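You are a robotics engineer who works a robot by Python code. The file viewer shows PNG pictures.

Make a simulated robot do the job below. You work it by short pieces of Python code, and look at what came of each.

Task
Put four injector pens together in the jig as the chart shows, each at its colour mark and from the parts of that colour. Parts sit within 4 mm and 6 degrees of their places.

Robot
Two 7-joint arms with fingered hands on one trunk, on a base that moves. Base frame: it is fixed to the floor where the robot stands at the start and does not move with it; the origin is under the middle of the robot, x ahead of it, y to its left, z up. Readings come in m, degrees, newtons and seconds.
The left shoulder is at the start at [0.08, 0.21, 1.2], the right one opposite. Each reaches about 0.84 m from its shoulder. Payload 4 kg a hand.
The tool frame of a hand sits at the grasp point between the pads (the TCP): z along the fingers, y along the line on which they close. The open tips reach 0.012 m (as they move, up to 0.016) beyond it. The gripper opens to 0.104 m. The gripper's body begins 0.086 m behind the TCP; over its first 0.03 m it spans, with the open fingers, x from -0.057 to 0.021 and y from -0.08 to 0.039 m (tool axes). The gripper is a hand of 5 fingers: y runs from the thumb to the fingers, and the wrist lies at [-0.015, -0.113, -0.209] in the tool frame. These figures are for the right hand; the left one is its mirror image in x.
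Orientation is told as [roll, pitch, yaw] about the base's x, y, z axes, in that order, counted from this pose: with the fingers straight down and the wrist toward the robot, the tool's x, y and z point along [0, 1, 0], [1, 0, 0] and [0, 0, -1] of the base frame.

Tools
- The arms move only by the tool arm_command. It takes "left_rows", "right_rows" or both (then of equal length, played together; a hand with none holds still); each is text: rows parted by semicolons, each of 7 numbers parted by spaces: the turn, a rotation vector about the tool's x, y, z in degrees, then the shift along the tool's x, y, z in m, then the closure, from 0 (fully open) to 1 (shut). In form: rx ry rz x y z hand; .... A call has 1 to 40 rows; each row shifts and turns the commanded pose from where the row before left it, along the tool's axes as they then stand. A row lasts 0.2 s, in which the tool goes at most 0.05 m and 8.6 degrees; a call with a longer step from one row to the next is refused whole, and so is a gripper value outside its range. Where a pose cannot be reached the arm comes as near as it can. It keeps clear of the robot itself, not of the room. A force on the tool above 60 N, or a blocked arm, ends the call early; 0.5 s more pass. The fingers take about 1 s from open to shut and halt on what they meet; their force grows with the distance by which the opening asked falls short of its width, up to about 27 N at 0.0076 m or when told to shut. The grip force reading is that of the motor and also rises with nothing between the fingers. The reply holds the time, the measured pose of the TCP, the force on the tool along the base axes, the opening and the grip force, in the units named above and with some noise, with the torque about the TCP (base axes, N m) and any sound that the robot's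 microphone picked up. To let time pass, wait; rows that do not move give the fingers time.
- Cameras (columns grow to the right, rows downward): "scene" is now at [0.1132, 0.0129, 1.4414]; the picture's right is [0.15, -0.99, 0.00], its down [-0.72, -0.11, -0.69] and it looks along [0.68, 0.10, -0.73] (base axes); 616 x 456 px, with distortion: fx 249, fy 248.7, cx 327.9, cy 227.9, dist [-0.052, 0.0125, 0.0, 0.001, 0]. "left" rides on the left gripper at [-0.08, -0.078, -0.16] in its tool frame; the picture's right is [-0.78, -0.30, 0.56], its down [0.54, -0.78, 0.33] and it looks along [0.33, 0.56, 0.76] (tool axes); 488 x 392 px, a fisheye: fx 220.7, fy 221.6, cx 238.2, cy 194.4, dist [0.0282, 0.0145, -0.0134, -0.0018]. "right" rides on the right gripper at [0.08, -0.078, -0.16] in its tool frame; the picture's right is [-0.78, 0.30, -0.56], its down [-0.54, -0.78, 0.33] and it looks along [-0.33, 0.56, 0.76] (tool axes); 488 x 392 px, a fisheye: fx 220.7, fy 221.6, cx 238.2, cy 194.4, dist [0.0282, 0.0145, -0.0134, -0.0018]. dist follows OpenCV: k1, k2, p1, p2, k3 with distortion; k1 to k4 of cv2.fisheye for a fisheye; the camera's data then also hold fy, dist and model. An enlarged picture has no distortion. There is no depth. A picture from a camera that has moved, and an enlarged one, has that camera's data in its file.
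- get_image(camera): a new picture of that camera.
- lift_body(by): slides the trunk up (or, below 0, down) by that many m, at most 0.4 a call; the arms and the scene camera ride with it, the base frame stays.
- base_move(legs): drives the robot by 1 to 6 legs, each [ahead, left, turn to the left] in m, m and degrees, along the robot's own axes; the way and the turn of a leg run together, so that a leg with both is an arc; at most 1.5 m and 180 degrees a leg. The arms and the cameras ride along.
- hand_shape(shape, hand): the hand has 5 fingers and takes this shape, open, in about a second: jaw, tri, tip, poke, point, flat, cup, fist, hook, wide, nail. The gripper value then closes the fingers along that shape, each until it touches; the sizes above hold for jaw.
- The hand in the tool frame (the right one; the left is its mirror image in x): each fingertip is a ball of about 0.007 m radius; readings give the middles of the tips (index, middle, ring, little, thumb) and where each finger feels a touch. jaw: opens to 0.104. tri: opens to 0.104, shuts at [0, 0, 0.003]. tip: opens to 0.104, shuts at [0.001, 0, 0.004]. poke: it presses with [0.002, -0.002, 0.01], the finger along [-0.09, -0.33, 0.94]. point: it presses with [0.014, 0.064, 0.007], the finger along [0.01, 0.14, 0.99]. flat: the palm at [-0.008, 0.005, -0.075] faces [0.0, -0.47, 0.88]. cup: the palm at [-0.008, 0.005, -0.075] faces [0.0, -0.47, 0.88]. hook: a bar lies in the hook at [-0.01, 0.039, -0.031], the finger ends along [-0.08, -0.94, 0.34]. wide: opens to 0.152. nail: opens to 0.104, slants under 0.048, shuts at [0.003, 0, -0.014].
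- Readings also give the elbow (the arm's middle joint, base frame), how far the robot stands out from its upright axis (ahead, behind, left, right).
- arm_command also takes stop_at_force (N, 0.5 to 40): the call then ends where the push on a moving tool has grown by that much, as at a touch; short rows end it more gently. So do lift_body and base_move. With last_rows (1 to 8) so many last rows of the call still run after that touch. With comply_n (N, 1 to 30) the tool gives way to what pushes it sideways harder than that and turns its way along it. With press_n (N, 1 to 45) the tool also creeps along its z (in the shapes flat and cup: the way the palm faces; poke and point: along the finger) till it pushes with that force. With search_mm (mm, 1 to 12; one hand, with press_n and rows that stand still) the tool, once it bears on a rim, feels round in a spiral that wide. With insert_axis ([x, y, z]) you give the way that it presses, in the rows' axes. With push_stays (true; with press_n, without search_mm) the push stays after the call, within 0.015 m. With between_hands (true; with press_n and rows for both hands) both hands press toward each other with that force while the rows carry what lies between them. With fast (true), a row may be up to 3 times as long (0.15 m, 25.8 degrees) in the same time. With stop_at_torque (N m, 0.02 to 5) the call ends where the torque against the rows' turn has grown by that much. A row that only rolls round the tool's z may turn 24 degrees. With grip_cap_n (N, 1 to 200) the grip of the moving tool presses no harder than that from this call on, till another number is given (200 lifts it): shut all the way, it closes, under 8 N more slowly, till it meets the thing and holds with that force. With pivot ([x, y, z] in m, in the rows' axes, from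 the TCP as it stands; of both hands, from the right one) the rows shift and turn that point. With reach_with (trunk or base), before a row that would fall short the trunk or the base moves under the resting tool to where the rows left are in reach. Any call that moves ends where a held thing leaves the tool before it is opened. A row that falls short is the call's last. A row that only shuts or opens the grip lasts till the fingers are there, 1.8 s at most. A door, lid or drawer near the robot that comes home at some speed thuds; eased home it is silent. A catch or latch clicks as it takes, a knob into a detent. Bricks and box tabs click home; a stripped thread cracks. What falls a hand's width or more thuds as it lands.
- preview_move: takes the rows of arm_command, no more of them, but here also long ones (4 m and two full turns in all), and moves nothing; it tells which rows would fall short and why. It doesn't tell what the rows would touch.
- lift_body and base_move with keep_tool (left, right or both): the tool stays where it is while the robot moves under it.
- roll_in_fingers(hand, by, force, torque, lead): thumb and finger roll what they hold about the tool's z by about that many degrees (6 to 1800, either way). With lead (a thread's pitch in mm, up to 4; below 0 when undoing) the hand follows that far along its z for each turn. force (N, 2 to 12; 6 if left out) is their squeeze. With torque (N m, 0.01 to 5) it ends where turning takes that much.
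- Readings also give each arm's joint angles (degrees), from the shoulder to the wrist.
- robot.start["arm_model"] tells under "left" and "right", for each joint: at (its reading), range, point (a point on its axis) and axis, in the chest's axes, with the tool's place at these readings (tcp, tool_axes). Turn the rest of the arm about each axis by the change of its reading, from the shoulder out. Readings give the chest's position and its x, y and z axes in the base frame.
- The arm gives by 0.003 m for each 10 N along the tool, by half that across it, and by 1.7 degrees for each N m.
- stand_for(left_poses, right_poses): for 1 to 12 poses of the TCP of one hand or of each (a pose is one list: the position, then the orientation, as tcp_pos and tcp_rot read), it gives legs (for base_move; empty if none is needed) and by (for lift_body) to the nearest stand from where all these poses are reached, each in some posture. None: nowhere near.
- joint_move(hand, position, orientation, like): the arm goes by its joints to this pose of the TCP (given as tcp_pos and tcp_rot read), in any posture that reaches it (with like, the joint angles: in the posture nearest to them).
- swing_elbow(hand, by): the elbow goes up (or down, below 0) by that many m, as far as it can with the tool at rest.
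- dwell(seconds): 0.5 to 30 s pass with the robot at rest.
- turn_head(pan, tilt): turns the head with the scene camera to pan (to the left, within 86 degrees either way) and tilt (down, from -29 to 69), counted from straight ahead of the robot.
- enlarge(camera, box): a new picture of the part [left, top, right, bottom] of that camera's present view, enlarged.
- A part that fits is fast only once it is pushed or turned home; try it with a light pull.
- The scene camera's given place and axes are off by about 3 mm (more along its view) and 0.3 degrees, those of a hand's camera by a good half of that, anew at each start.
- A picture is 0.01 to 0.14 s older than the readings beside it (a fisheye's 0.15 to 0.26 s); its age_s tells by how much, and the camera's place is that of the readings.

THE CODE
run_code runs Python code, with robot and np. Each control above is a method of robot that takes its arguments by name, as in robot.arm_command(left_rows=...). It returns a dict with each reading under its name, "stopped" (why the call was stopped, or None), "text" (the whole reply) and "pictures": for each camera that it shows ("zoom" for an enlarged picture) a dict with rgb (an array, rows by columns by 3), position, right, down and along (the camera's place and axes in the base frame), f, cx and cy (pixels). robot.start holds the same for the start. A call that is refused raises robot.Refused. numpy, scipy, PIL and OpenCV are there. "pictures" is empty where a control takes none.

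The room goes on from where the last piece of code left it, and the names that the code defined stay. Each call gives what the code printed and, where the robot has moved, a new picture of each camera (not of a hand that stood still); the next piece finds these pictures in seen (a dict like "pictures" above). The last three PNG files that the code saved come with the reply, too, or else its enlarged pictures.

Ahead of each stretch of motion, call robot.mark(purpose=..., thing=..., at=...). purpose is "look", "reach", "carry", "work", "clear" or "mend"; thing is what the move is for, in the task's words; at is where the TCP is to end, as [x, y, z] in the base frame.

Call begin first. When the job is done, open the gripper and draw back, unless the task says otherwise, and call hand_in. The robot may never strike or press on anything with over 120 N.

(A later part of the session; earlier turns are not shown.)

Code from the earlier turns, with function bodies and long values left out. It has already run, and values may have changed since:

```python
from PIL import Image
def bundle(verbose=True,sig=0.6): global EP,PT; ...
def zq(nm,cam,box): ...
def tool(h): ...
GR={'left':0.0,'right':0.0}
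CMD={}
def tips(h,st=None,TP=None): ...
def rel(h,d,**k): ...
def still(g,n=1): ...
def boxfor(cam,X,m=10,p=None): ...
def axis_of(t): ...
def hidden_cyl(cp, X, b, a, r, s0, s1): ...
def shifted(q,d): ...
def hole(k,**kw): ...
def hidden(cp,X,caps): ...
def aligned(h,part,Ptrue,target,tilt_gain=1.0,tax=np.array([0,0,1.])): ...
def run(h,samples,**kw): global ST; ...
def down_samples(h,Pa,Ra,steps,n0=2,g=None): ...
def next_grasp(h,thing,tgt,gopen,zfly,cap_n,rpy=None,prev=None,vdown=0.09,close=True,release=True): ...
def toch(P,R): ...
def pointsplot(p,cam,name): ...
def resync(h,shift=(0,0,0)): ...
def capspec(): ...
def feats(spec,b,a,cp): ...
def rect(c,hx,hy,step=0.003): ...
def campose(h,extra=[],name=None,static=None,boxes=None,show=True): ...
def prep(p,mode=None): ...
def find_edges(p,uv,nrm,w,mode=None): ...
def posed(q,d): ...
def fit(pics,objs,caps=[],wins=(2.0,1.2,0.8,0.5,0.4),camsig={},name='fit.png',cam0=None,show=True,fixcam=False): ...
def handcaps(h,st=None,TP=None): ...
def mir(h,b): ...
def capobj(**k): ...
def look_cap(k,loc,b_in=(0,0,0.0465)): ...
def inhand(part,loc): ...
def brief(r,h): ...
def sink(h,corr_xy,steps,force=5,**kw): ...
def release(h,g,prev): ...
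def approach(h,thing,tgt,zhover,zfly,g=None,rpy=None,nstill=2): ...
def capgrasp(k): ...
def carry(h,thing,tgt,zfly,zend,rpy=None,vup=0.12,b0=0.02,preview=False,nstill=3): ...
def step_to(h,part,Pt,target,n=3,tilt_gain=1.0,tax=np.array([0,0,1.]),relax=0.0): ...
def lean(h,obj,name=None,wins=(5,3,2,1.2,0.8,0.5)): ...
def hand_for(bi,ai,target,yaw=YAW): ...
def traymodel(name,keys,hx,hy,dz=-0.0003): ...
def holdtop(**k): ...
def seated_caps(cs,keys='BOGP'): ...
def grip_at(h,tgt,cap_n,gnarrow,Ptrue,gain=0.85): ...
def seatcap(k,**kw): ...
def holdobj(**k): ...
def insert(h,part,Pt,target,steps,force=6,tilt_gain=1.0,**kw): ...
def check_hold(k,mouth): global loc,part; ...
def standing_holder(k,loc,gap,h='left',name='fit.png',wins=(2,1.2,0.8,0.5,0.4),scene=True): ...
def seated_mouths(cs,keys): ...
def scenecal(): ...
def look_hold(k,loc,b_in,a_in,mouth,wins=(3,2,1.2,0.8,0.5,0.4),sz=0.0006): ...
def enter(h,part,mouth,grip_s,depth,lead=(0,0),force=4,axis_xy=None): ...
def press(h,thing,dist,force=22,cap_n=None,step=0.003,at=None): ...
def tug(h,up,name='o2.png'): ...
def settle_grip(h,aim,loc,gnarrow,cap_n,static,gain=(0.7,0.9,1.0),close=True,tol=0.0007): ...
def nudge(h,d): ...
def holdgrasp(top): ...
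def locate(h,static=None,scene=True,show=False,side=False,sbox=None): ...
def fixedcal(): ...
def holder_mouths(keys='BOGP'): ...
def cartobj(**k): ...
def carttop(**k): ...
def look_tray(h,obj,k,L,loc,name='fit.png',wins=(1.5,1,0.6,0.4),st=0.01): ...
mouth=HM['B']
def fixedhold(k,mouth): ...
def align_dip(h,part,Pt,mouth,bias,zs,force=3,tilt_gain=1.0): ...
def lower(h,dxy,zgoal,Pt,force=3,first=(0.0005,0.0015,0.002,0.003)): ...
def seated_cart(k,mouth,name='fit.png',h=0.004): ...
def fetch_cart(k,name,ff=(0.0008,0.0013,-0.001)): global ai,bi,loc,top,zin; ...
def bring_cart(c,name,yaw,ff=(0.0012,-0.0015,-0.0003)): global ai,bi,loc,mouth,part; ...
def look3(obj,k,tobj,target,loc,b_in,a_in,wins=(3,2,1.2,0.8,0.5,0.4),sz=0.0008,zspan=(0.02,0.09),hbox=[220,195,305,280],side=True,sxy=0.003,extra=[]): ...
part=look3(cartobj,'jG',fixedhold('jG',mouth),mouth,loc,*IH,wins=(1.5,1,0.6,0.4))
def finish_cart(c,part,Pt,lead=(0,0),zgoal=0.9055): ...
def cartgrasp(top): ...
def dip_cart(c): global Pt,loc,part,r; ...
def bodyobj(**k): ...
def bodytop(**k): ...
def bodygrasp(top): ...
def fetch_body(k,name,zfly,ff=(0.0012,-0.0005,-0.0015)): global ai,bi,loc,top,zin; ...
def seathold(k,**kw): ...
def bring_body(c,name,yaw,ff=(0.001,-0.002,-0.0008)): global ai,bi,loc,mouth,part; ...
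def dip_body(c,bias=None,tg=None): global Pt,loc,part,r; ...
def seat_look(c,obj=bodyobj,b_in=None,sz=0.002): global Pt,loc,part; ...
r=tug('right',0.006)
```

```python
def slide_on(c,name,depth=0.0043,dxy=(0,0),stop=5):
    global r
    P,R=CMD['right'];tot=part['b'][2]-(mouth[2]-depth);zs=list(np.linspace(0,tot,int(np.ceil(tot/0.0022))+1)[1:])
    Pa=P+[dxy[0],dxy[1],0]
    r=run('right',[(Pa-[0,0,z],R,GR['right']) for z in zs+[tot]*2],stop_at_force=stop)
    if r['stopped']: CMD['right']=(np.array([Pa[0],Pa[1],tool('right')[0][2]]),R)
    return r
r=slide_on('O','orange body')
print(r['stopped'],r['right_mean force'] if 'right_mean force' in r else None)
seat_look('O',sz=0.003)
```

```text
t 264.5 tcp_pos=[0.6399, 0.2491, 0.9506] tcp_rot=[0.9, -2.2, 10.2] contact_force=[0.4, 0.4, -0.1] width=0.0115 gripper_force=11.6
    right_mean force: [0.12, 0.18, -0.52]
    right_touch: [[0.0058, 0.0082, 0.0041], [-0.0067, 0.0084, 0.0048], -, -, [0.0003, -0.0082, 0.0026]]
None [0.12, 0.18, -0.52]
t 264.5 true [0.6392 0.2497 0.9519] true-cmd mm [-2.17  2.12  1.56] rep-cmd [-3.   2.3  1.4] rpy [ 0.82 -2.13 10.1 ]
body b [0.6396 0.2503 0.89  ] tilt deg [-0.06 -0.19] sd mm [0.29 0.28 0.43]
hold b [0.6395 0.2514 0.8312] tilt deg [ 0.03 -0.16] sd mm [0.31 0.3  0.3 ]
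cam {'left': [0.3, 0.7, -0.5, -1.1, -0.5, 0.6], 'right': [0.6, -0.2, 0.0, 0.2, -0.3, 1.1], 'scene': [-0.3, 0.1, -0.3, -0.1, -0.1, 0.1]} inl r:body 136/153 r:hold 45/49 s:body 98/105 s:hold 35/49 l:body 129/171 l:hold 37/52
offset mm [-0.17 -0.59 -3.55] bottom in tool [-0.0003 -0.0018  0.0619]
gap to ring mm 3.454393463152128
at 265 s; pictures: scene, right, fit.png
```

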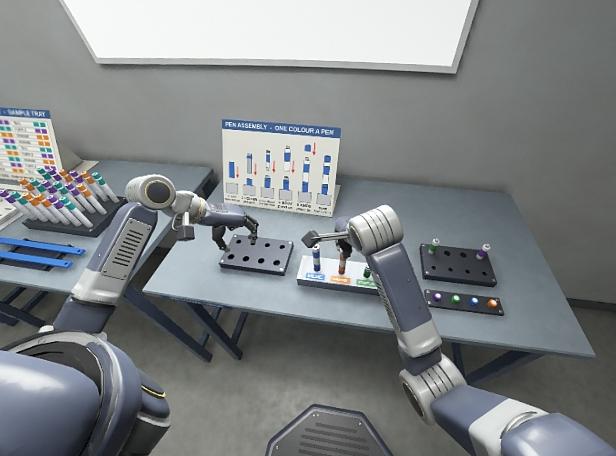

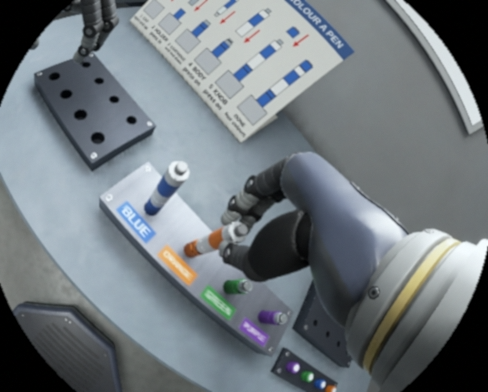

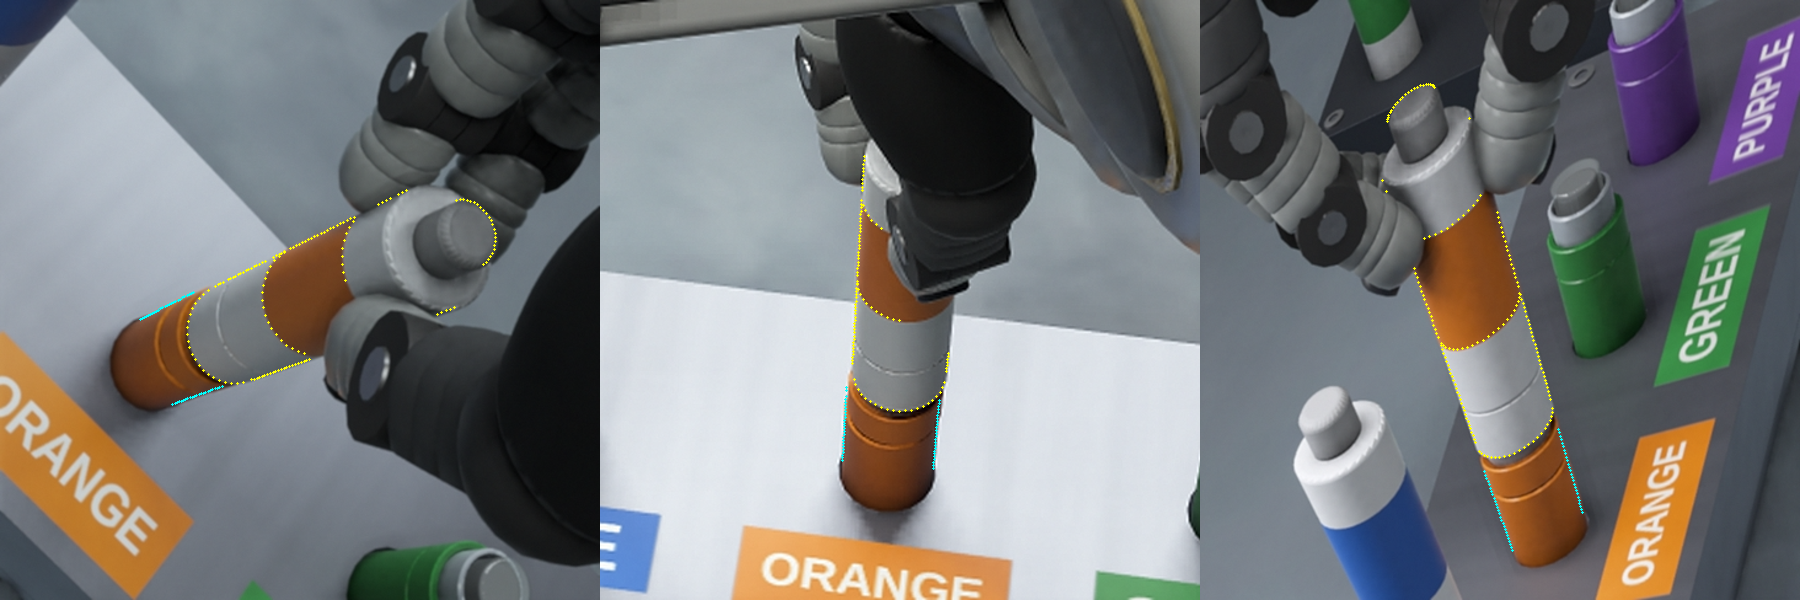

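```python
r=press('right','orange body',0.0035+0.005)
seat_look('O')
```

```text
t 266.3 tcp_pos=[0.6401, 0.2492, 0.9477] tcp_rot=[0.7, -2.3, 10.2] contact_force=[0.0, 0.0, 6.4] width=0.0118 gripper_force=12.4
    right_mean force: [-0.19, 0.04, 6.2]
    right_touch: [[0.0055, 0.0083, 0.0042], [-0.0067, 0.0079, 0.0032], -, -, [0.0, -0.0074, 0.003]]
    heard: snap
tips [[0.008, 0.012, 0.0038], [-0.0095, 0.0109, 0.004], [0.0002, -0.0142, 0.0031]]
t 266.3 true [0.6388 0.2499 0.948 ] true-cmd mm [-2.55  2.32  6.12] rep-cmd [-2.9  3.   4.9] rpy [ 0.92 -2.43 10.13]
body b [0.6391 0.2508 0.8869] tilt deg [-0.17 -0.59] sd mm [0.3  0.29 0.42]
hold b [0.6395 0.2514 0.8312] tilt deg [-0.17 -0.3 ] sd mm [0.31 0.3  0.3 ]
cam {'left': [0.2, 0.7, -0.6, -0.8, -0.4, 0.7], 'right': [0.4, -0.5, 1.0, 0.5, -0.5, -0.8], 'scene': [0.3, 0.2, -1.0, -0.2, -0.3, -0.0]} inl r:body 147/155 r:hold 43/45 s:body 100/104 s:hold 36/47 l:body 127/173 l:hold 31/51
offset mm [-0.69 -0.13 -6.72] bottom in tool [-0.0002 -0.0022  0.0611]
gap to ring mm 0.2762855368856343
at 266 s; pictures: scene, right, fit.png
```

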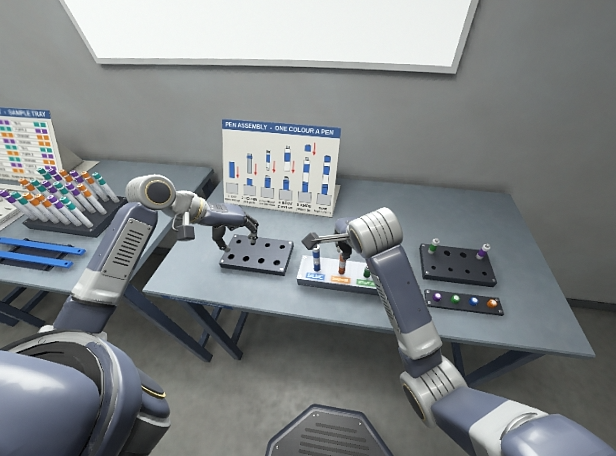

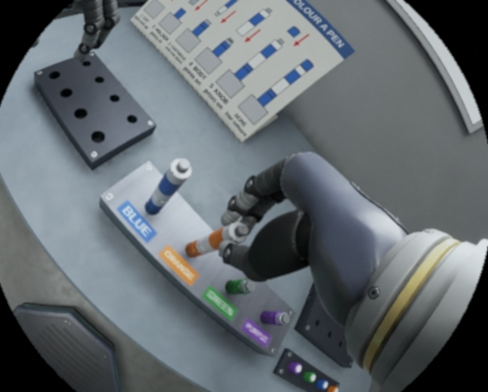

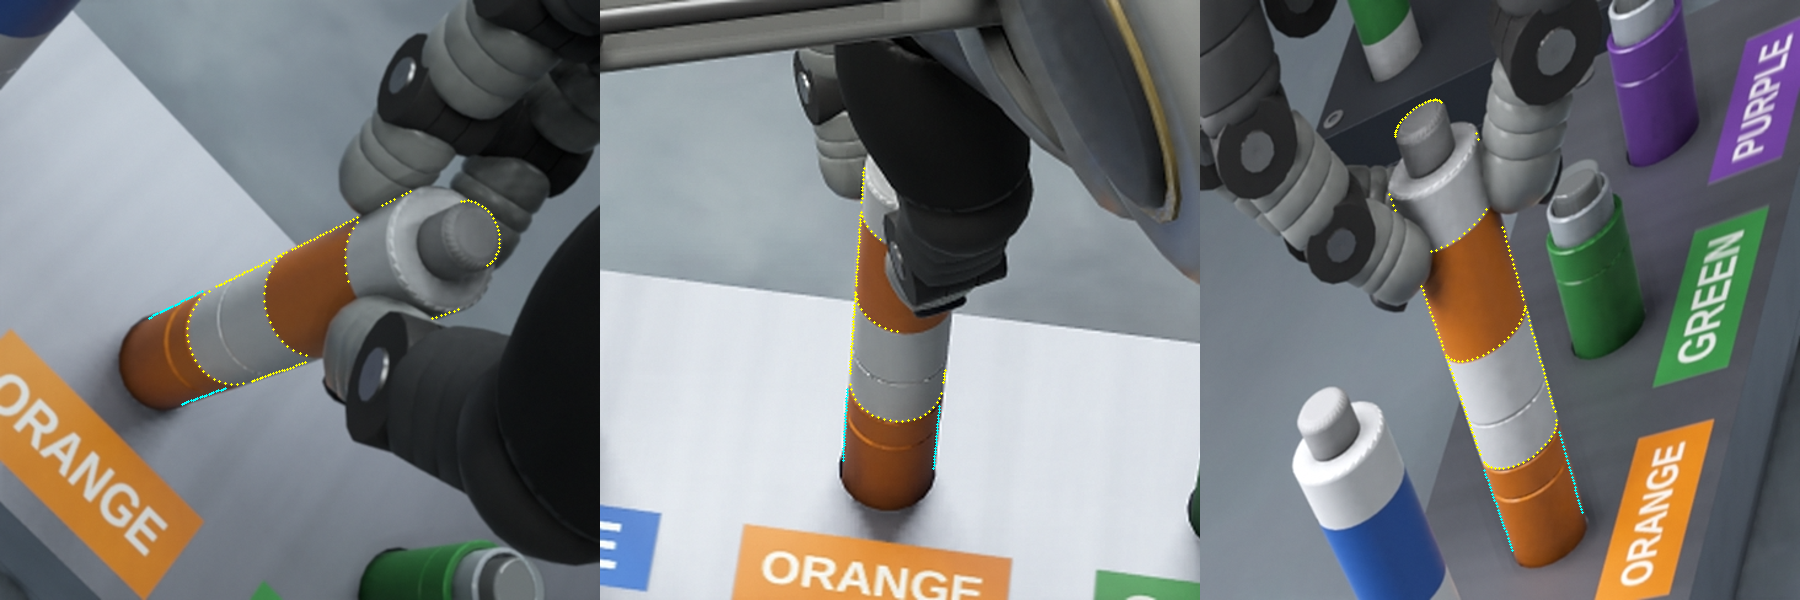

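```python
def pull_check(c,up,zspan=(0.0,0.05)):
    global r
    X=[PT['j'+c]+[0,0,zspan[0]],PT['j'+c]+[0,0,zspan[1]]];bx=boxfor('left',X,10)
    a=np.asarray(zq('t0','left',bx)['rgb'])
    r=tug('right',up)
    b=np.asarray(zq('t1','left',bx)['rgb'])
    Image.fromarray(np.hstack([a,b])).save('o1.png')
pull_check('O',0.0075)
```

```text
t 267.3 tcp_pos=[0.639, 0.2507, 0.9512] tcp_rot=[0.8, -2.0, 10.2] contact_force=[-0.5, -0.3, -1.0] width=0.0112 gripper_force=12.1
    right_touch: [[0.0058, 0.0072, 0.0041], [-0.006, 0.0072, 0.0024], -, -, [-0.0005, -0.0094, 0.0032]]
at 267 s; pictures: scene, right, o2.png, o1.png
```

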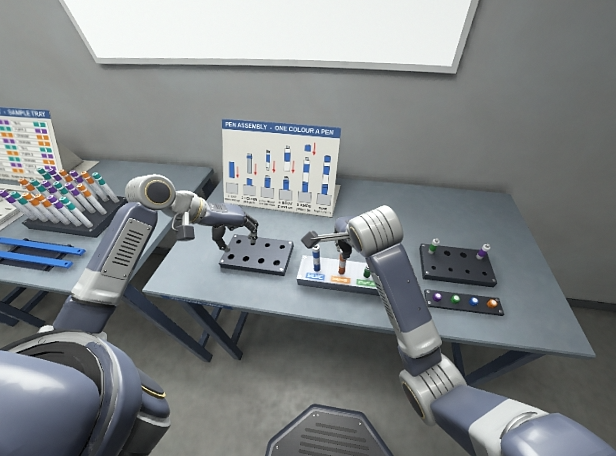

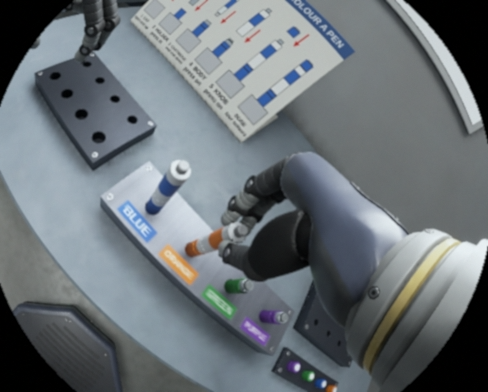

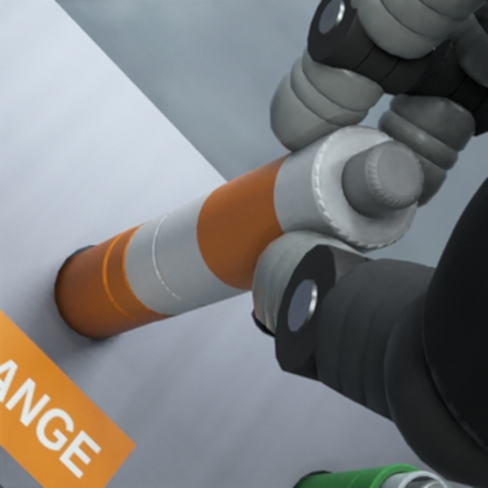

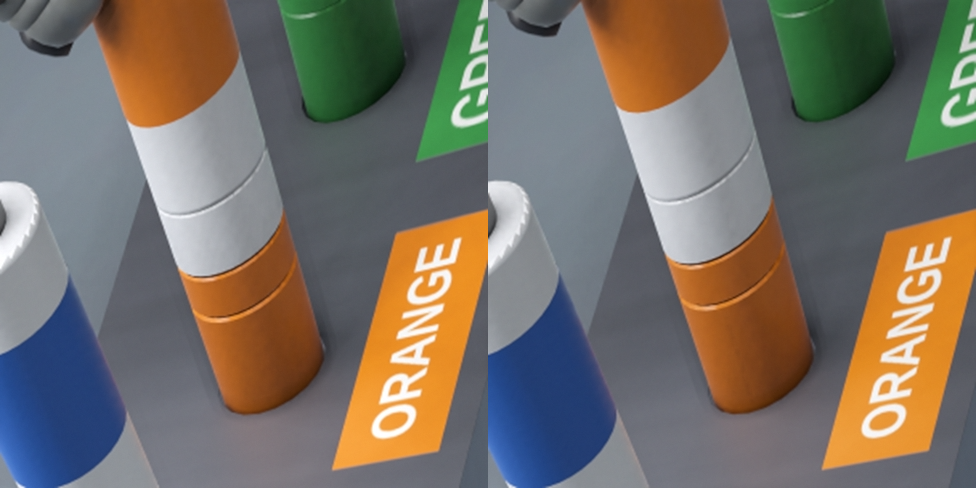

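```python
release('right',0.70,'orange body')
fetch_body('bG','green body',0.987,ff=(0.0019,-0.0018,-0.0015))
```

```text
t 268.8 tcp_pos=[0.6391, 0.2506, 0.9511] tcp_rot=[0.8, -2.0, 10.1] contact_force=[-0.5, 0.7, 0.2] width=0.0297 gripper_force=0.1
    right_mean force: [-0.35, 0.08, -0.06]
t 272.2 tcp_pos=[0.7256, -0.0244, 0.92] tcp_rot=[0.1, 0.1, -7.3] contact_force=[1.0, -0.7, 0.3] width=0.0297 gripper_force=0.2
    right_mean force: [0.2, 0.0, -0.31]
t 272.2 true [ 0.7253 -0.0233  0.9199] true-cmd mm [-1.65  2.99 -0.06] rep-cmd [-1.   2.3 -1. ] rpy [ 0.01  0.11 -7.38]
body b [ 0.7253 -0.0253  0.8254] tilt deg [0.22 0.07] sd mm [0.21 0.21 0.23]
 inl r:body 82/109 s:body 98/116
top minus map mm [ 0.23   -0.7142  1.1355]
hand minus aim [ 0.0232  1.9073 32.0821]
t 273.7 true [ 0.7257 -0.0252  0.89  ] true-cmd mm [-1.26  2.47  2.04] rep-cmd [0.  2.1 3.1] rpy [ 0.13  0.01 -7.38]
left to go mm [-0.39 -0.05 -2.09]
t 275.4 tcp_pos=[0.7265, -0.0257, 0.8878] tcp_rot=[0.1, 0.1, -7.3] contact_force=[0.1, 0.8, 0.1] width=0.0121 gripper_force=12.2
    right_mean force: [0.06, -0.02, 0.25]
    right_touch: [[0.0065, 0.0086, 0.0031], [-0.0064, 0.0095, 0.0042], -, -, [0.0002, -0.0073, 0.0032]]
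tips [[0.0088, 0.0134, 0.004], [-0.0089, 0.0135, 0.0041], [0.0009, -0.0113, 0.0031]]
t 275.4 true [ 0.7259 -0.0251  0.8875] true-cmd mm [-1.05  2.5   1.08] rep-cmd [-0.7  3.2  1.5] rpy [ 0.09 -0.03 -7.4 ]
bottom below TCP 0.06217281560161647
body b [ 0.7258 -0.0249  0.8258] tilt deg [ 2.66 -0.35] sd mm [0.32 0.32 0.29]
 inl r:body 69/83
bottom in tool [-0.0007 -0.0004  0.0621] axis in tool [0.0839 2.7222]
at 275 s; pictures: scene, right, fit.png, o1.png
```

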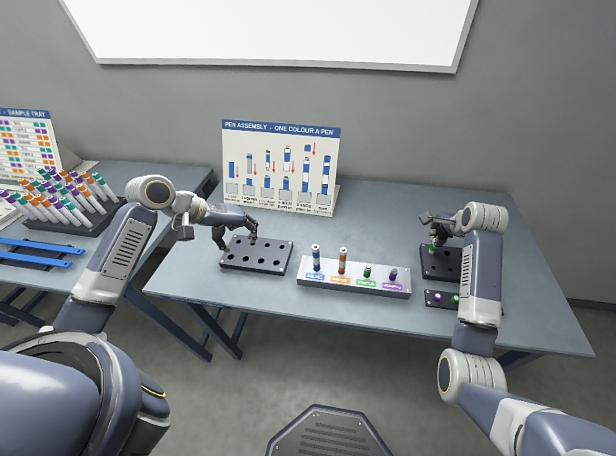

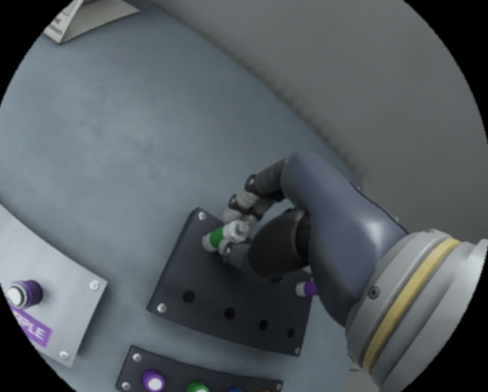

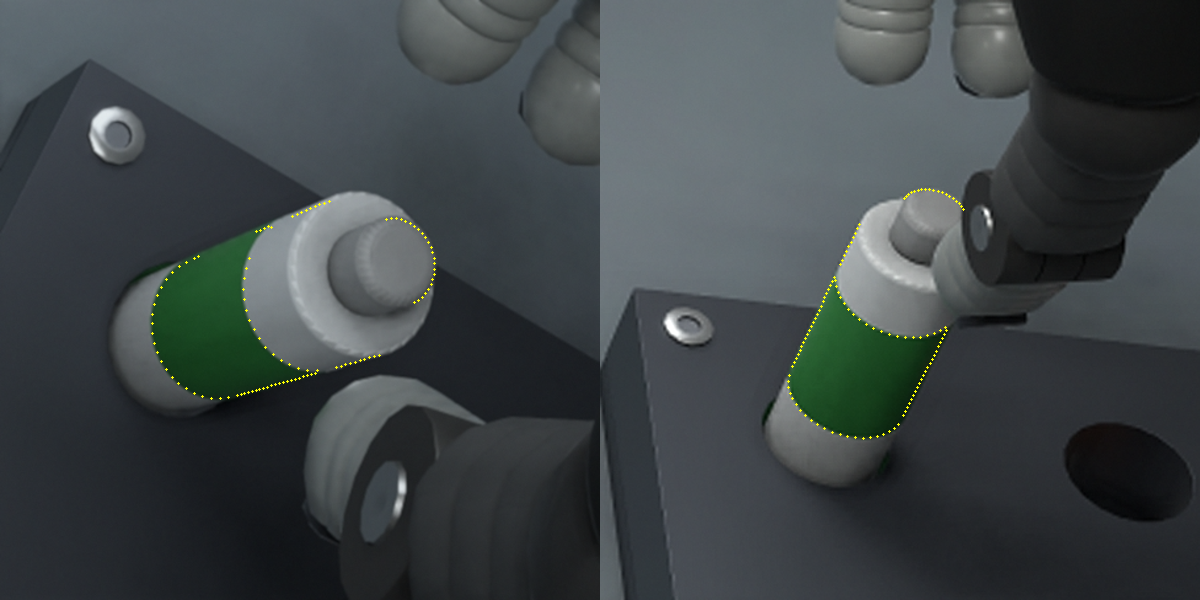

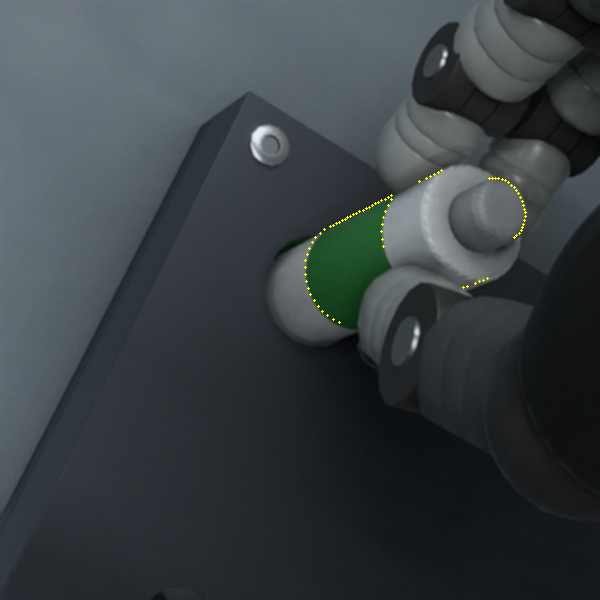

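```python
bring_body('G','green body',0,ff=(0.0022,-0.0022,-0.0008))
```

```text
t 278.5 tcp_pos=[0.6269, 0.181, 0.9649] tcp_rot=[-0.1, -3.2, 0.0] contact_force=[-0.6, -0.9, -0.9] width=0.0122 gripper_force=12.3
    right_mean force: [-0.21, -0.21, 0.11]
    right_touch: [[0.0054, 0.0092, 0.003], [-0.0053, 0.0091, 0.0042], -, -, [-0.0002, -0.0072, 0.0034]]
[-18.0, 30.4, -10.8, 107.8, -8.7, -99.9, 17.5] [[0.009, 0.013, 0.0029], [-0.0089, 0.0135, 0.0041], [0.0002, -0.0124, 0.0034]]
t 278.5 true [0.6268 0.1824 0.9641] true-cmd mm [-3.46  2.8   1.68] rep-cmd [-5.1  3.6  1.4] rpy [-0.11 -3.08 -0.08]
body b [0.6282 0.1835 0.9036] tilt deg [-0.35 -1.38] sd mm [0.11 0.11 0.12]
cam {'left': [0.3, 0.5, -0.6, -1.0, -0.4, 0.6], 'right': [1.5, -1.0, -0.1, -2.1, -1.2, -1.8], 'scene': [0.2, 0.2, -1.0, -1.1, -0.3, -0.3]} inl r:body 146/157 r:hold 65/89 s:body 95/103 s:hold 75/92 l:body 100/166 l:hold 83/102
offset mm [-2.15  2.2  10.52] bottom in tool [ 0.0011 -0.0018  0.0605]
at 279 s; pictures: scene, right, fit.png
```

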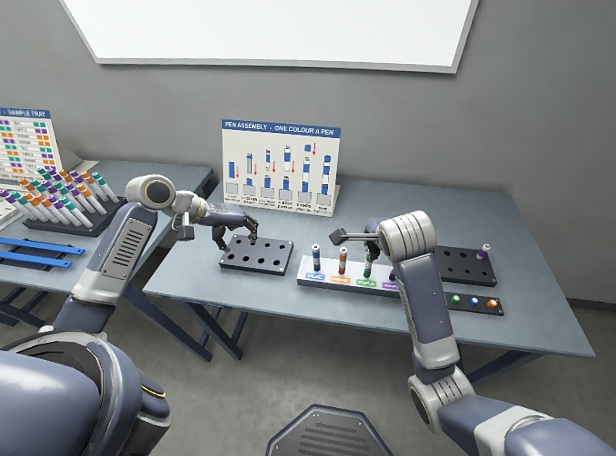

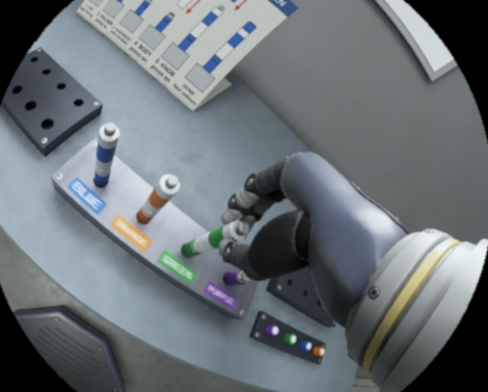

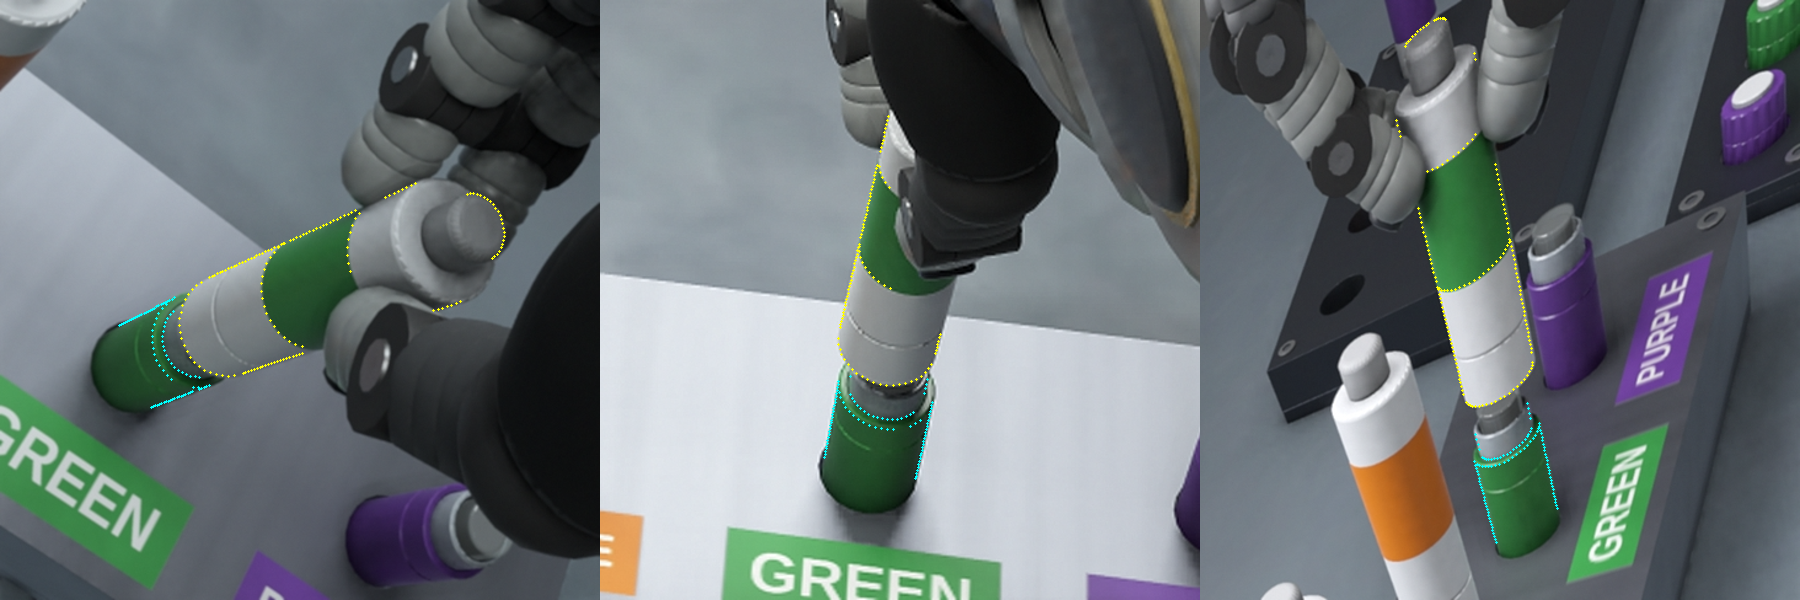

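```python
dip_body('G',bias=np.array([-0.0005,0.0005]))
```

```text
cmd step mm [ 2.02 -0.24 -5.01] rpy [-1.3  -2.94  0.07]
t 280.3 tcp_pos=[0.6294, 0.1816, 0.9548] tcp_rot=[-1.2, -2.9, 0.0] contact_force=[0.6, 0.6, 0.2] width=0.0122 gripper_force=12.1
    right_mean force: [-0.3, 0.18, -0.05]
    right_touch: [[0.0051, 0.0096, 0.0024], [-0.0071, 0.0094, 0.0035], -, -, [0.0002, -0.0073, 0.0028]]
t 280.3 true [0.6294 0.1824 0.9544] true-cmd mm [-2.88  3.05  0.48] rep-cmd [-3.2  3.  -0.3] rpy [-1.23 -3.02 -0.03]
by hand pose: offset [0.3825 1.0273 0.8102]
body b [0.6312 0.1814 0.894 ] tilt deg [-0.48  0.1 ] sd mm [0.1  0.11 0.13]
cam {'left': [0.2, 0.7, -0.6, -1.0, -0.5, 0.6], 'right': [0.1, -0.5, 0.8, -2.4, -0.9, 0.9], 'scene': [0.2, 0.2, -1.0, -1.0, -0.3, -0.2]} inl r:body 139/152 r:hold 74/89 s:body 94/97 s:hold 54/92 l:body 105/171 l:hold 80/98
offset mm [0.82 0.18 0.83] bottom in tool [ 0.0003 -0.0014  0.0605]
at 280 s; pictures: scene, right, fit.png
```

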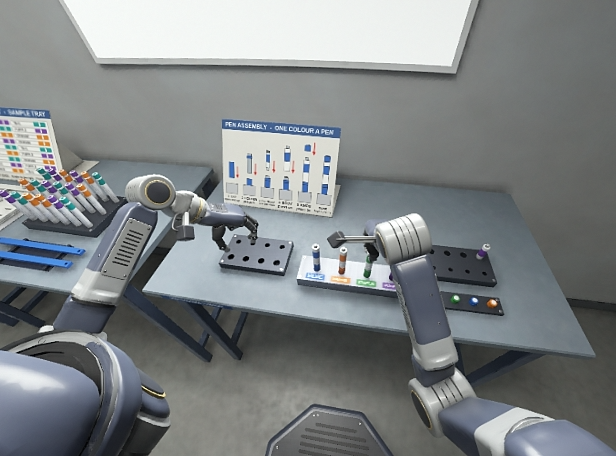

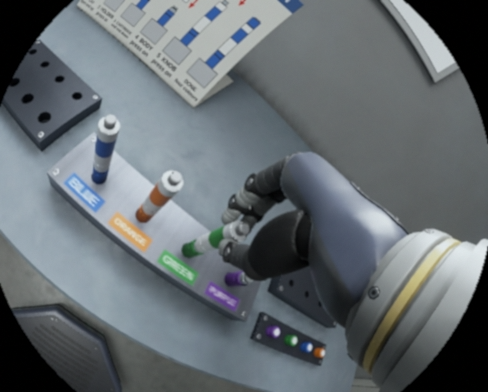

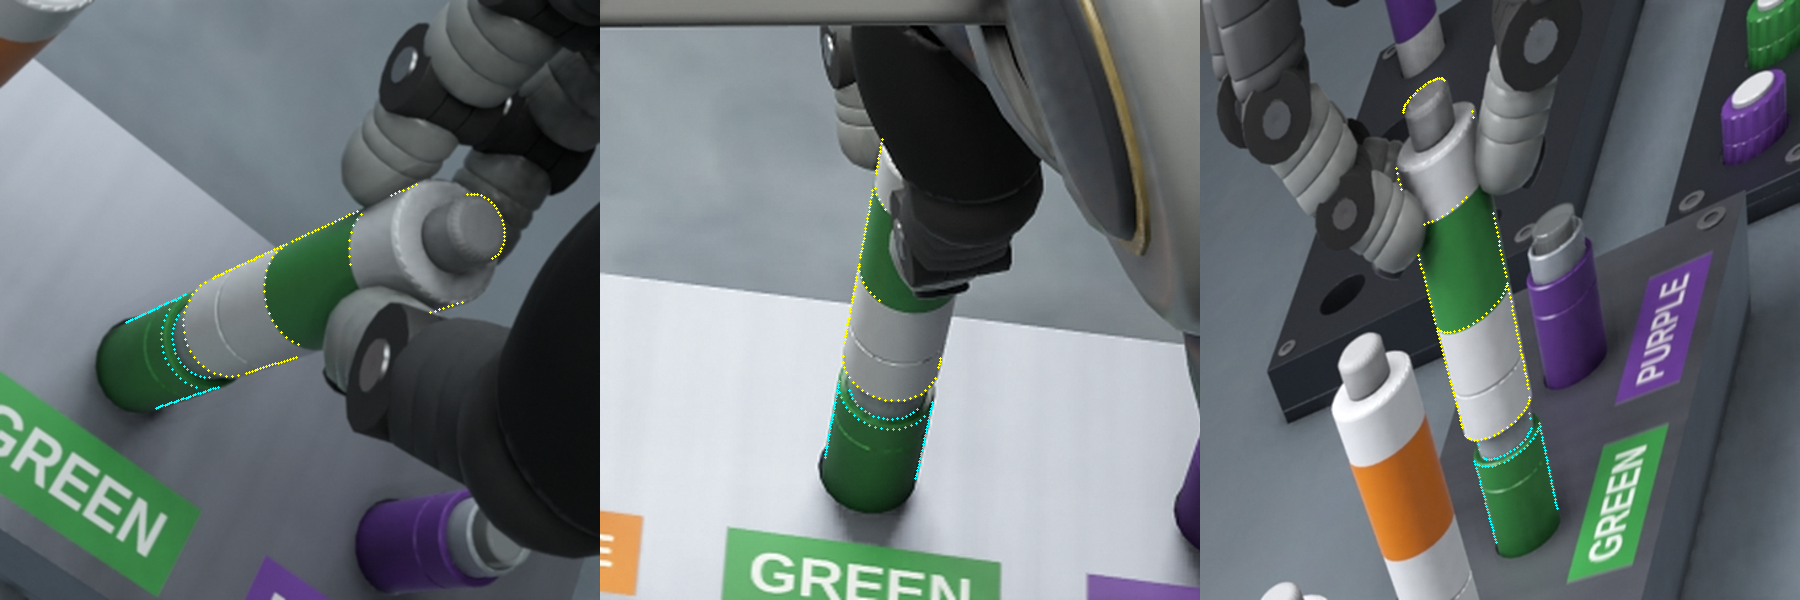

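```python
r=slide_on('G','green body',dxy=(-0.0003,0))
seat_look('G',sz=0.003);gap=part['b'][2]-(mouth[2]-0.007)
if not r['stopped'] and abs(r['right_mean force'][2])<2 and gap<0.004:
    r=press('right','green body',gap+0.005);seat_look('G')
```

```text
t 281.5 tcp_pos=[0.6294, 0.1804, 0.9524] tcp_rot=[-1.2, -2.9, 0.0] contact_force=[-0.5, 0.3, 0.3] width=0.0122 gripper_force=12.6
    right_mean force: [0.13, -0.05, 0.09]
    right_touch: [[0.0061, 0.0082, 0.0027], [-0.0065, 0.0089, 0.0029], -, -, [0.0002, -0.0073, 0.0032]]
t 281.5 true [0.6289 0.182  0.9506] true-cmd mm [-3.06  2.58  1.78] rep-cmd [-2.8  2.2  1.2] rpy [-1.26 -3.07 -0.05]
body b [0.631  0.1816 0.8899] tilt deg [-0.45  0.09] sd mm [0.3  0.29 0.44]
hold b [0.6305 0.182  0.8312] tilt deg [0.17 0.01] sd mm [0.31 0.3  0.3 ]
cam {'left': [0.2, 0.7, -0.6, 0.1, -0.8, 1.3], 'right': [-0.3, 0.2, 0.5, -0.8, -0.9, 0.7], 'scene': [0.1, 0.2, -1.0, -0.3, -0.3, 0.2]} inl r:body 148/154 r:hold 46/52 s:body 92/96 s:hold 40/52 l:body 102/169 l:hold 51/52
offset mm [ 0.58  0.34 -3.22] bottom in tool [ 0.001  -0.0012  0.0607]
gap to ring mm 3.781736285459414
t 283.3 tcp_pos=[0.6313, 0.1812, 0.9452] tcp_rot=[-1.1, -3.4, 0.0] contact_force=[0.2, -0.4, 9.5] width=0.0127 gripper_force=11.6
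    right_mean force: [-0.2, -0.21, 10.18]
    right_touch: [[0.006, 0.0094, 0.0035], [-0.0072, 0.0093, 0.0028], -, -, [0.0001, -0.0068, 0.003]]
    heard: snap
tips [[0.009, 0.013, 0.0029], [-0.0098, 0.0117, 0.0028], [0.0003, -0.0113, 0.0025]]
t 283.3 true [0.6301 0.1832 0.9458] true-cmd mm [-1.92  3.86  5.78] rep-cmd [-1.3  3.3  5.2] rpy [-1.14 -3.44 -0.04]
body b [0.631  0.1824 0.8865] tilt deg [0.26 0.65] sd mm [0.31 0.29 0.45]
hold b [0.6306 0.182  0.8312] tilt deg [0.35 0.23] sd mm [0.31 0.3  0.3 ]
cam {'left': [-1.7, -0.5, -1.8, 0.0, 0.2, 0.7], 'right': [-0.7, 0.5, 0.5, -0.9, -0.7, -0.4], 'scene': [0.2, 0.2, -1.0, -0.3, -0.2, 0.2]} inl r:body 146/155 r:hold 43/43 s:body 96/98 s:hold 26/46 l:body 108/170 l:hold 49/51
offset mm [ 0.64  1.13 -6.66] bottom in tool [ 0.0003 -0.0026  0.0593]
gap to ring mm 0.33709575172902184
at 283 s; pictures: scene, right, fit.png
```

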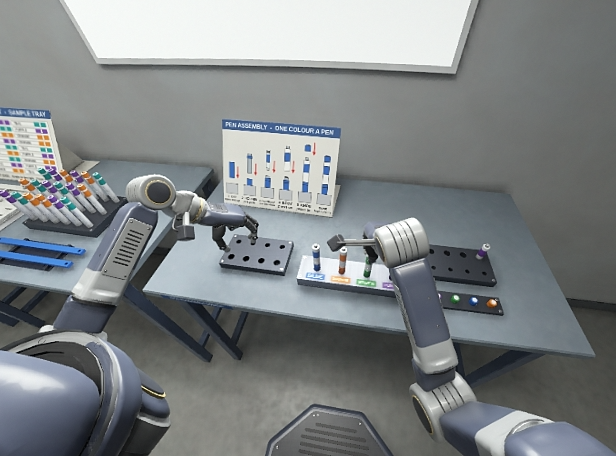

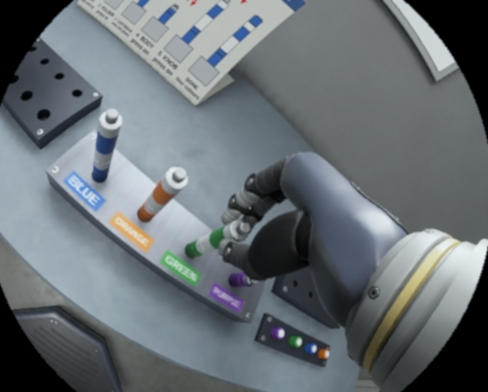

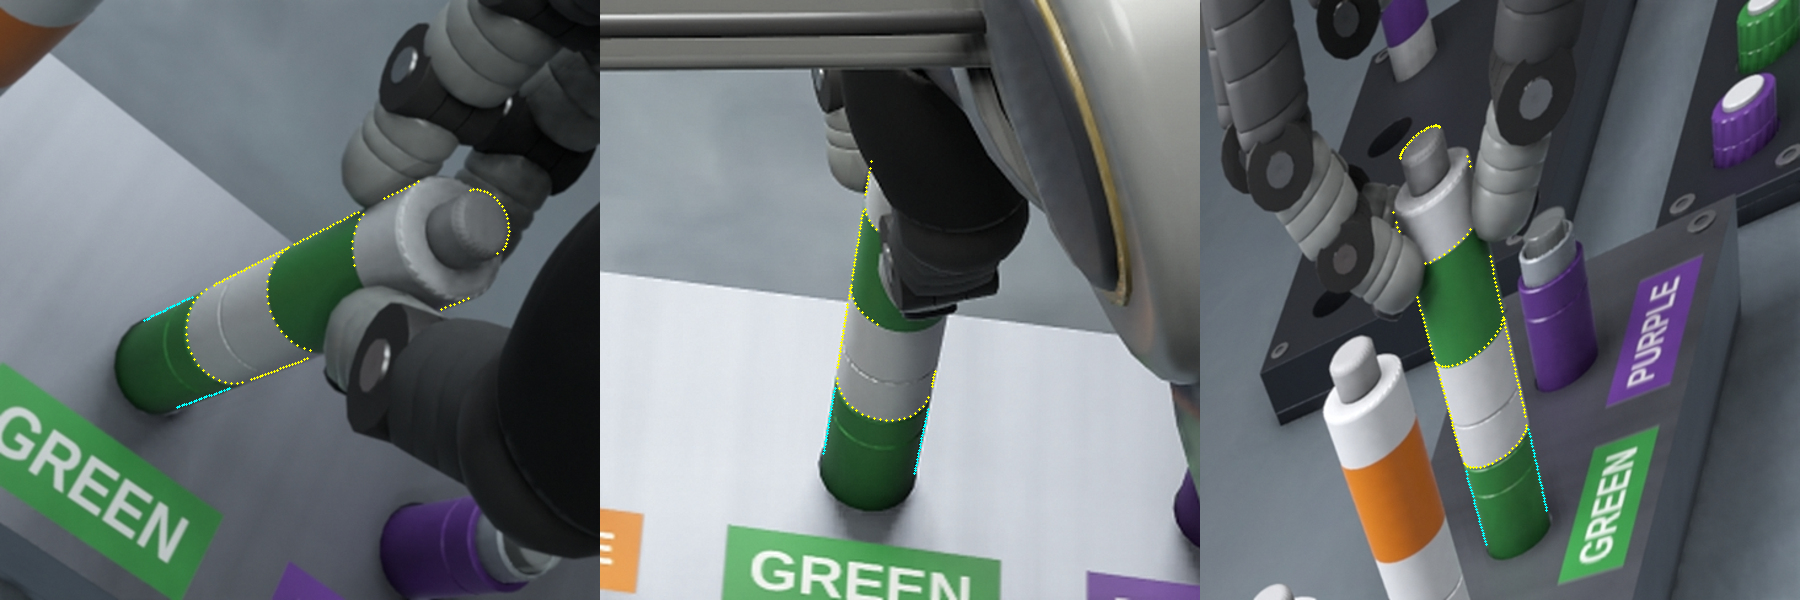

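```python
pull_check('G',0.0075)
X=[PT['jP']+[0,0,0.02],PT['jP']+[0,0,0.045]]
a=np.asarray(zq('t2','left',boxfor('left',X,10))['rgb']);b=np.asarray(zq('t3','right',boxfor('right',X,14))['rgb'])
def hcat(ims,name,H=500):
    Image.fromarray(np.hstack([np.asarray(Image.fromarray(np.asarray(i)).resize((int(np.asarray(i).shape[1]*H/np.asarray(i).shape[0]),H),Image.BICUBIC)) for i in ims])).save(name)
hcat([a,b],'o3.png')
```

```text
t 284.3 tcp_pos=[0.6321, 0.1816, 0.9483] tcp_rot=[-1.2, -2.8, 0.0] contact_force=[-0.8, -0.5, -0.5] width=0.0126 gripper_force=11.9
    right_touch: [[0.0061, 0.0088, 0.002], [-0.007, 0.0086, 0.0038], -, -, [-0.0001, -0.0068, 0.0027]]
at 284 s; pictures: scene, o2.png, o1.png, o3.png
```

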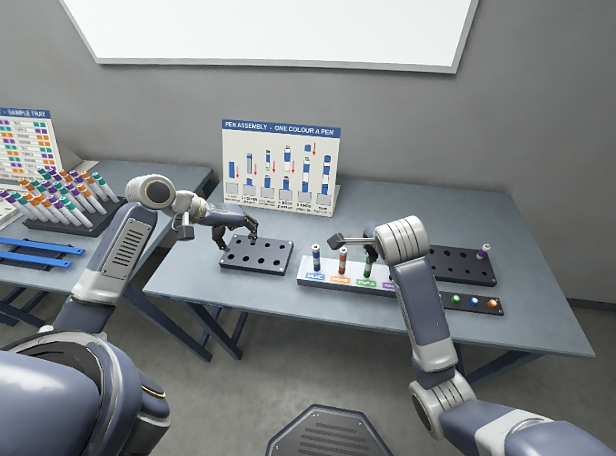

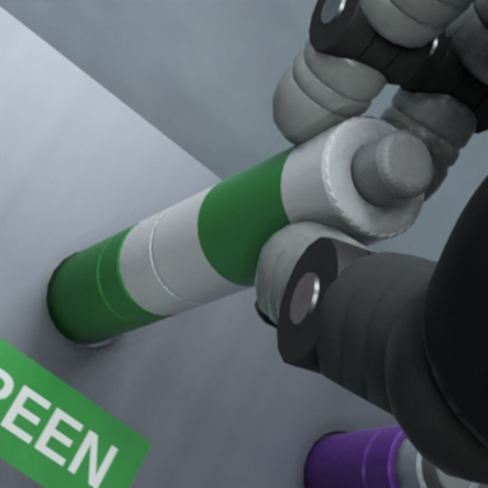

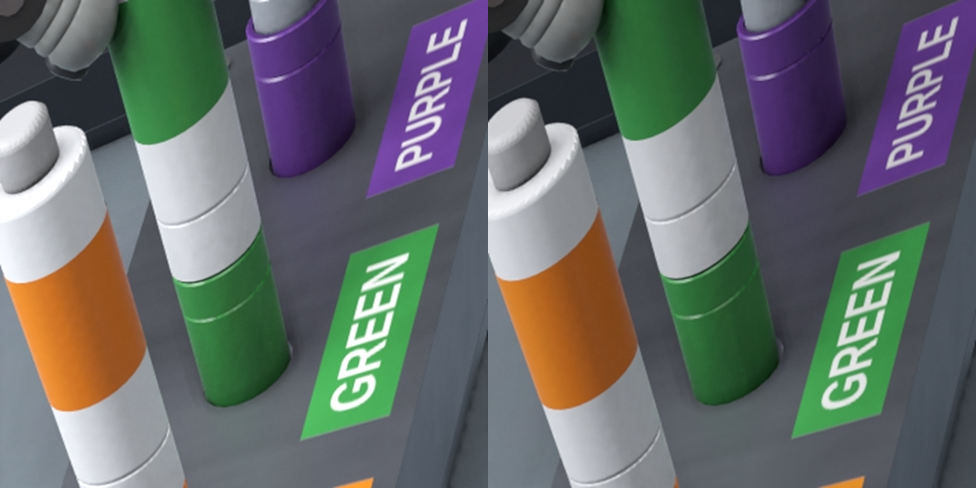

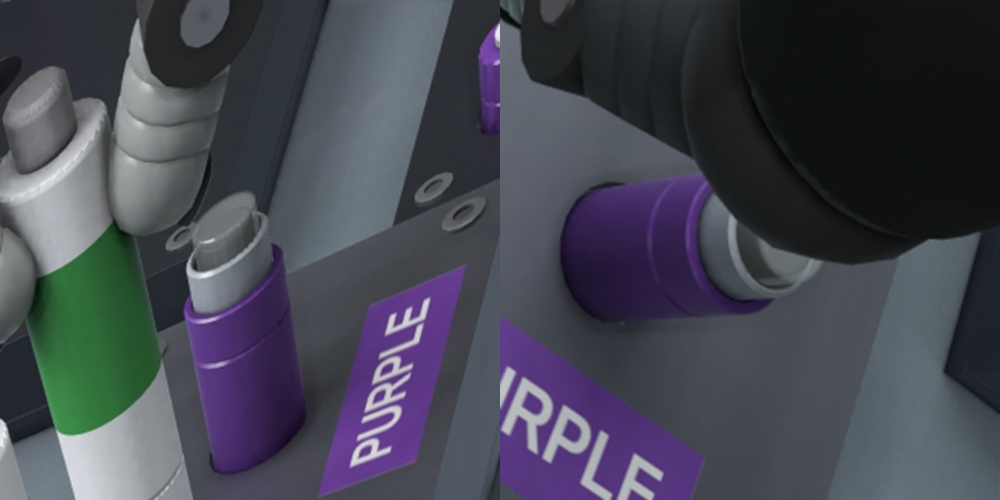

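```python
pull_check('G',0.0016)
```

```text
t 285.9 tcp_pos=[0.6319, 0.1809, 0.951] tcp_rot=[-1.3, -2.8, 0.1] contact_force=[-0.5, 0.5, -0.6] width=0.0122 gripper_force=12.0
    right_touch: [[0.0045, 0.0093, 0.0031], [-0.007, 0.0076, 0.003], -, -, [-0.0013, -0.0079, 0.0025]]
at 286 s; pictures: scene, o2.png, o1.png
```

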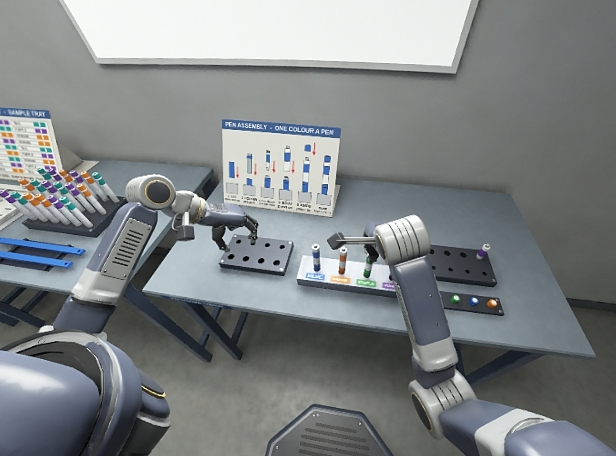

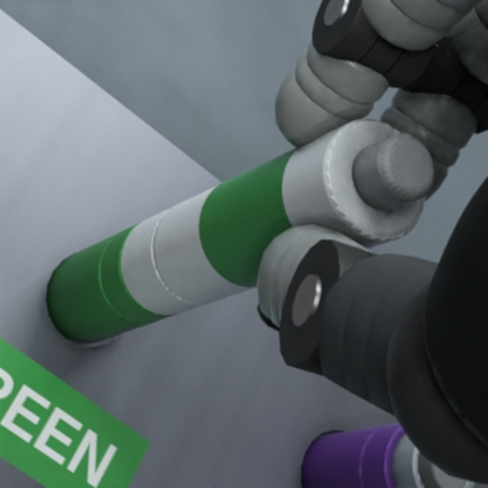

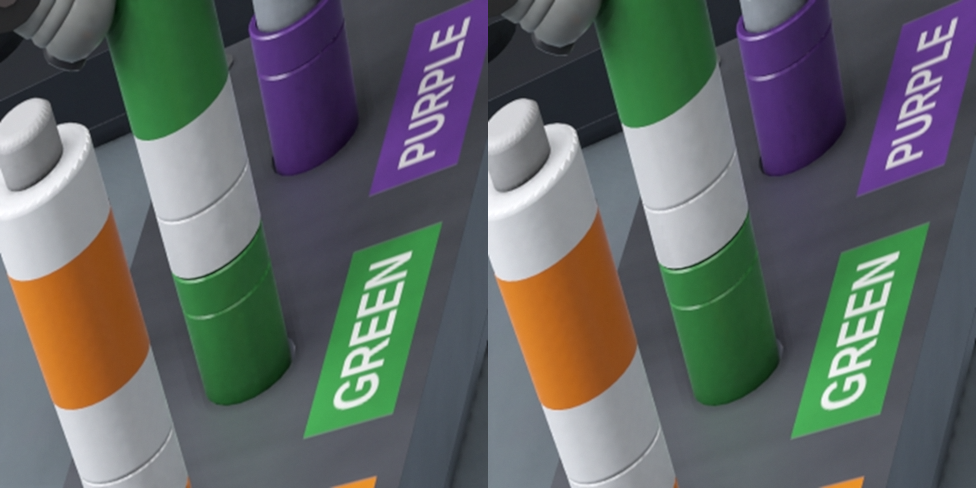

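```python
release('right',0.70,'green body')
fetch_body('bP','purple body',0.987,ff=(0.0019,-0.0022,-0.0015))
```

```text
t 287.4 tcp_pos=[0.6317, 0.1817, 0.9489] tcp_rot=[-1.2, -2.8, 0.1] contact_force=[0.3, 0.2, 0.3] width=0.0305 gripper_force=0.1
    right_mean force: [-0.18, 0.16, -0.27]
t 291.2 tcp_pos=[0.7048, -0.1708, 0.9211] tcp_rot=[0.2, 0.0, -7.3] contact_force=[0.5, -0.2, -0.1] width=0.0303 gripper_force=0.0
    right_mean force: [-0.24, -0.21, 0.06]
t 291.2 true [ 0.7066 -0.1695  0.9208] true-cmd mm [-2.16  0.14  0.77] rep-cmd [-3.2  0.4  0.3] rpy [ 0.11  0.07 -7.37]
body b [ 0.7068 -0.1682  0.8256] tilt deg [0.23 0.13] sd mm [0.22 0.26 0.25]
 inl r:body 79/99 s:body 94/125
top minus map mm [ 0.0075 -0.4929  1.4845]
hand minus aim [-0.2709 -1.5713 32.6826]
t 292.7 true [ 0.7055 -0.1665  0.8875] true-cmd mm [-3.38  2.02  0.17] rep-cmd [-2.8  4.1  0.1] rpy [ 0.23  0.14 -7.41]
left to go mm [ 1.33 -1.41  0.59]
t 294.5 tcp_pos=[0.7072, -0.1685, 0.8873] tcp_rot=[0.2, 0.0, -7.3] contact_force=[0.4, 0.9, 0.8] width=0.0118 gripper_force=9.9
    right_mean force: [-0.11, 0.06, 0.02]
    right_touch: [[0.0052, 0.0081, 0.004], [-0.0072, 0.0087, 0.0041], -, -, [-0.0011, -0.0078, 0.0028]]
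tips [[0.0082, 0.0121, 0.0039], [-0.0086, 0.0128, 0.0042], [0.0001, -0.0135, 0.002]]
t 294.5 true [ 0.7079 -0.1682  0.8877] true-cmd mm [-1.9   1.33  0.38] rep-cmd [-1.9  2.9  1.5] rpy [ 0.2   0.12 -7.42]
bottom below TCP 0.06211343917930445
body b [ 0.7079 -0.1665  0.8268] tilt deg [ 1.04 -1.15] sd mm [0.31 0.36 0.29]
 inl r:body 62/82
bottom in tool [-0.     0.     0.062] axis in tool [-0.8306  1.1097]
at 294 s; pictures: scene, right, fit.png, o1.png
```

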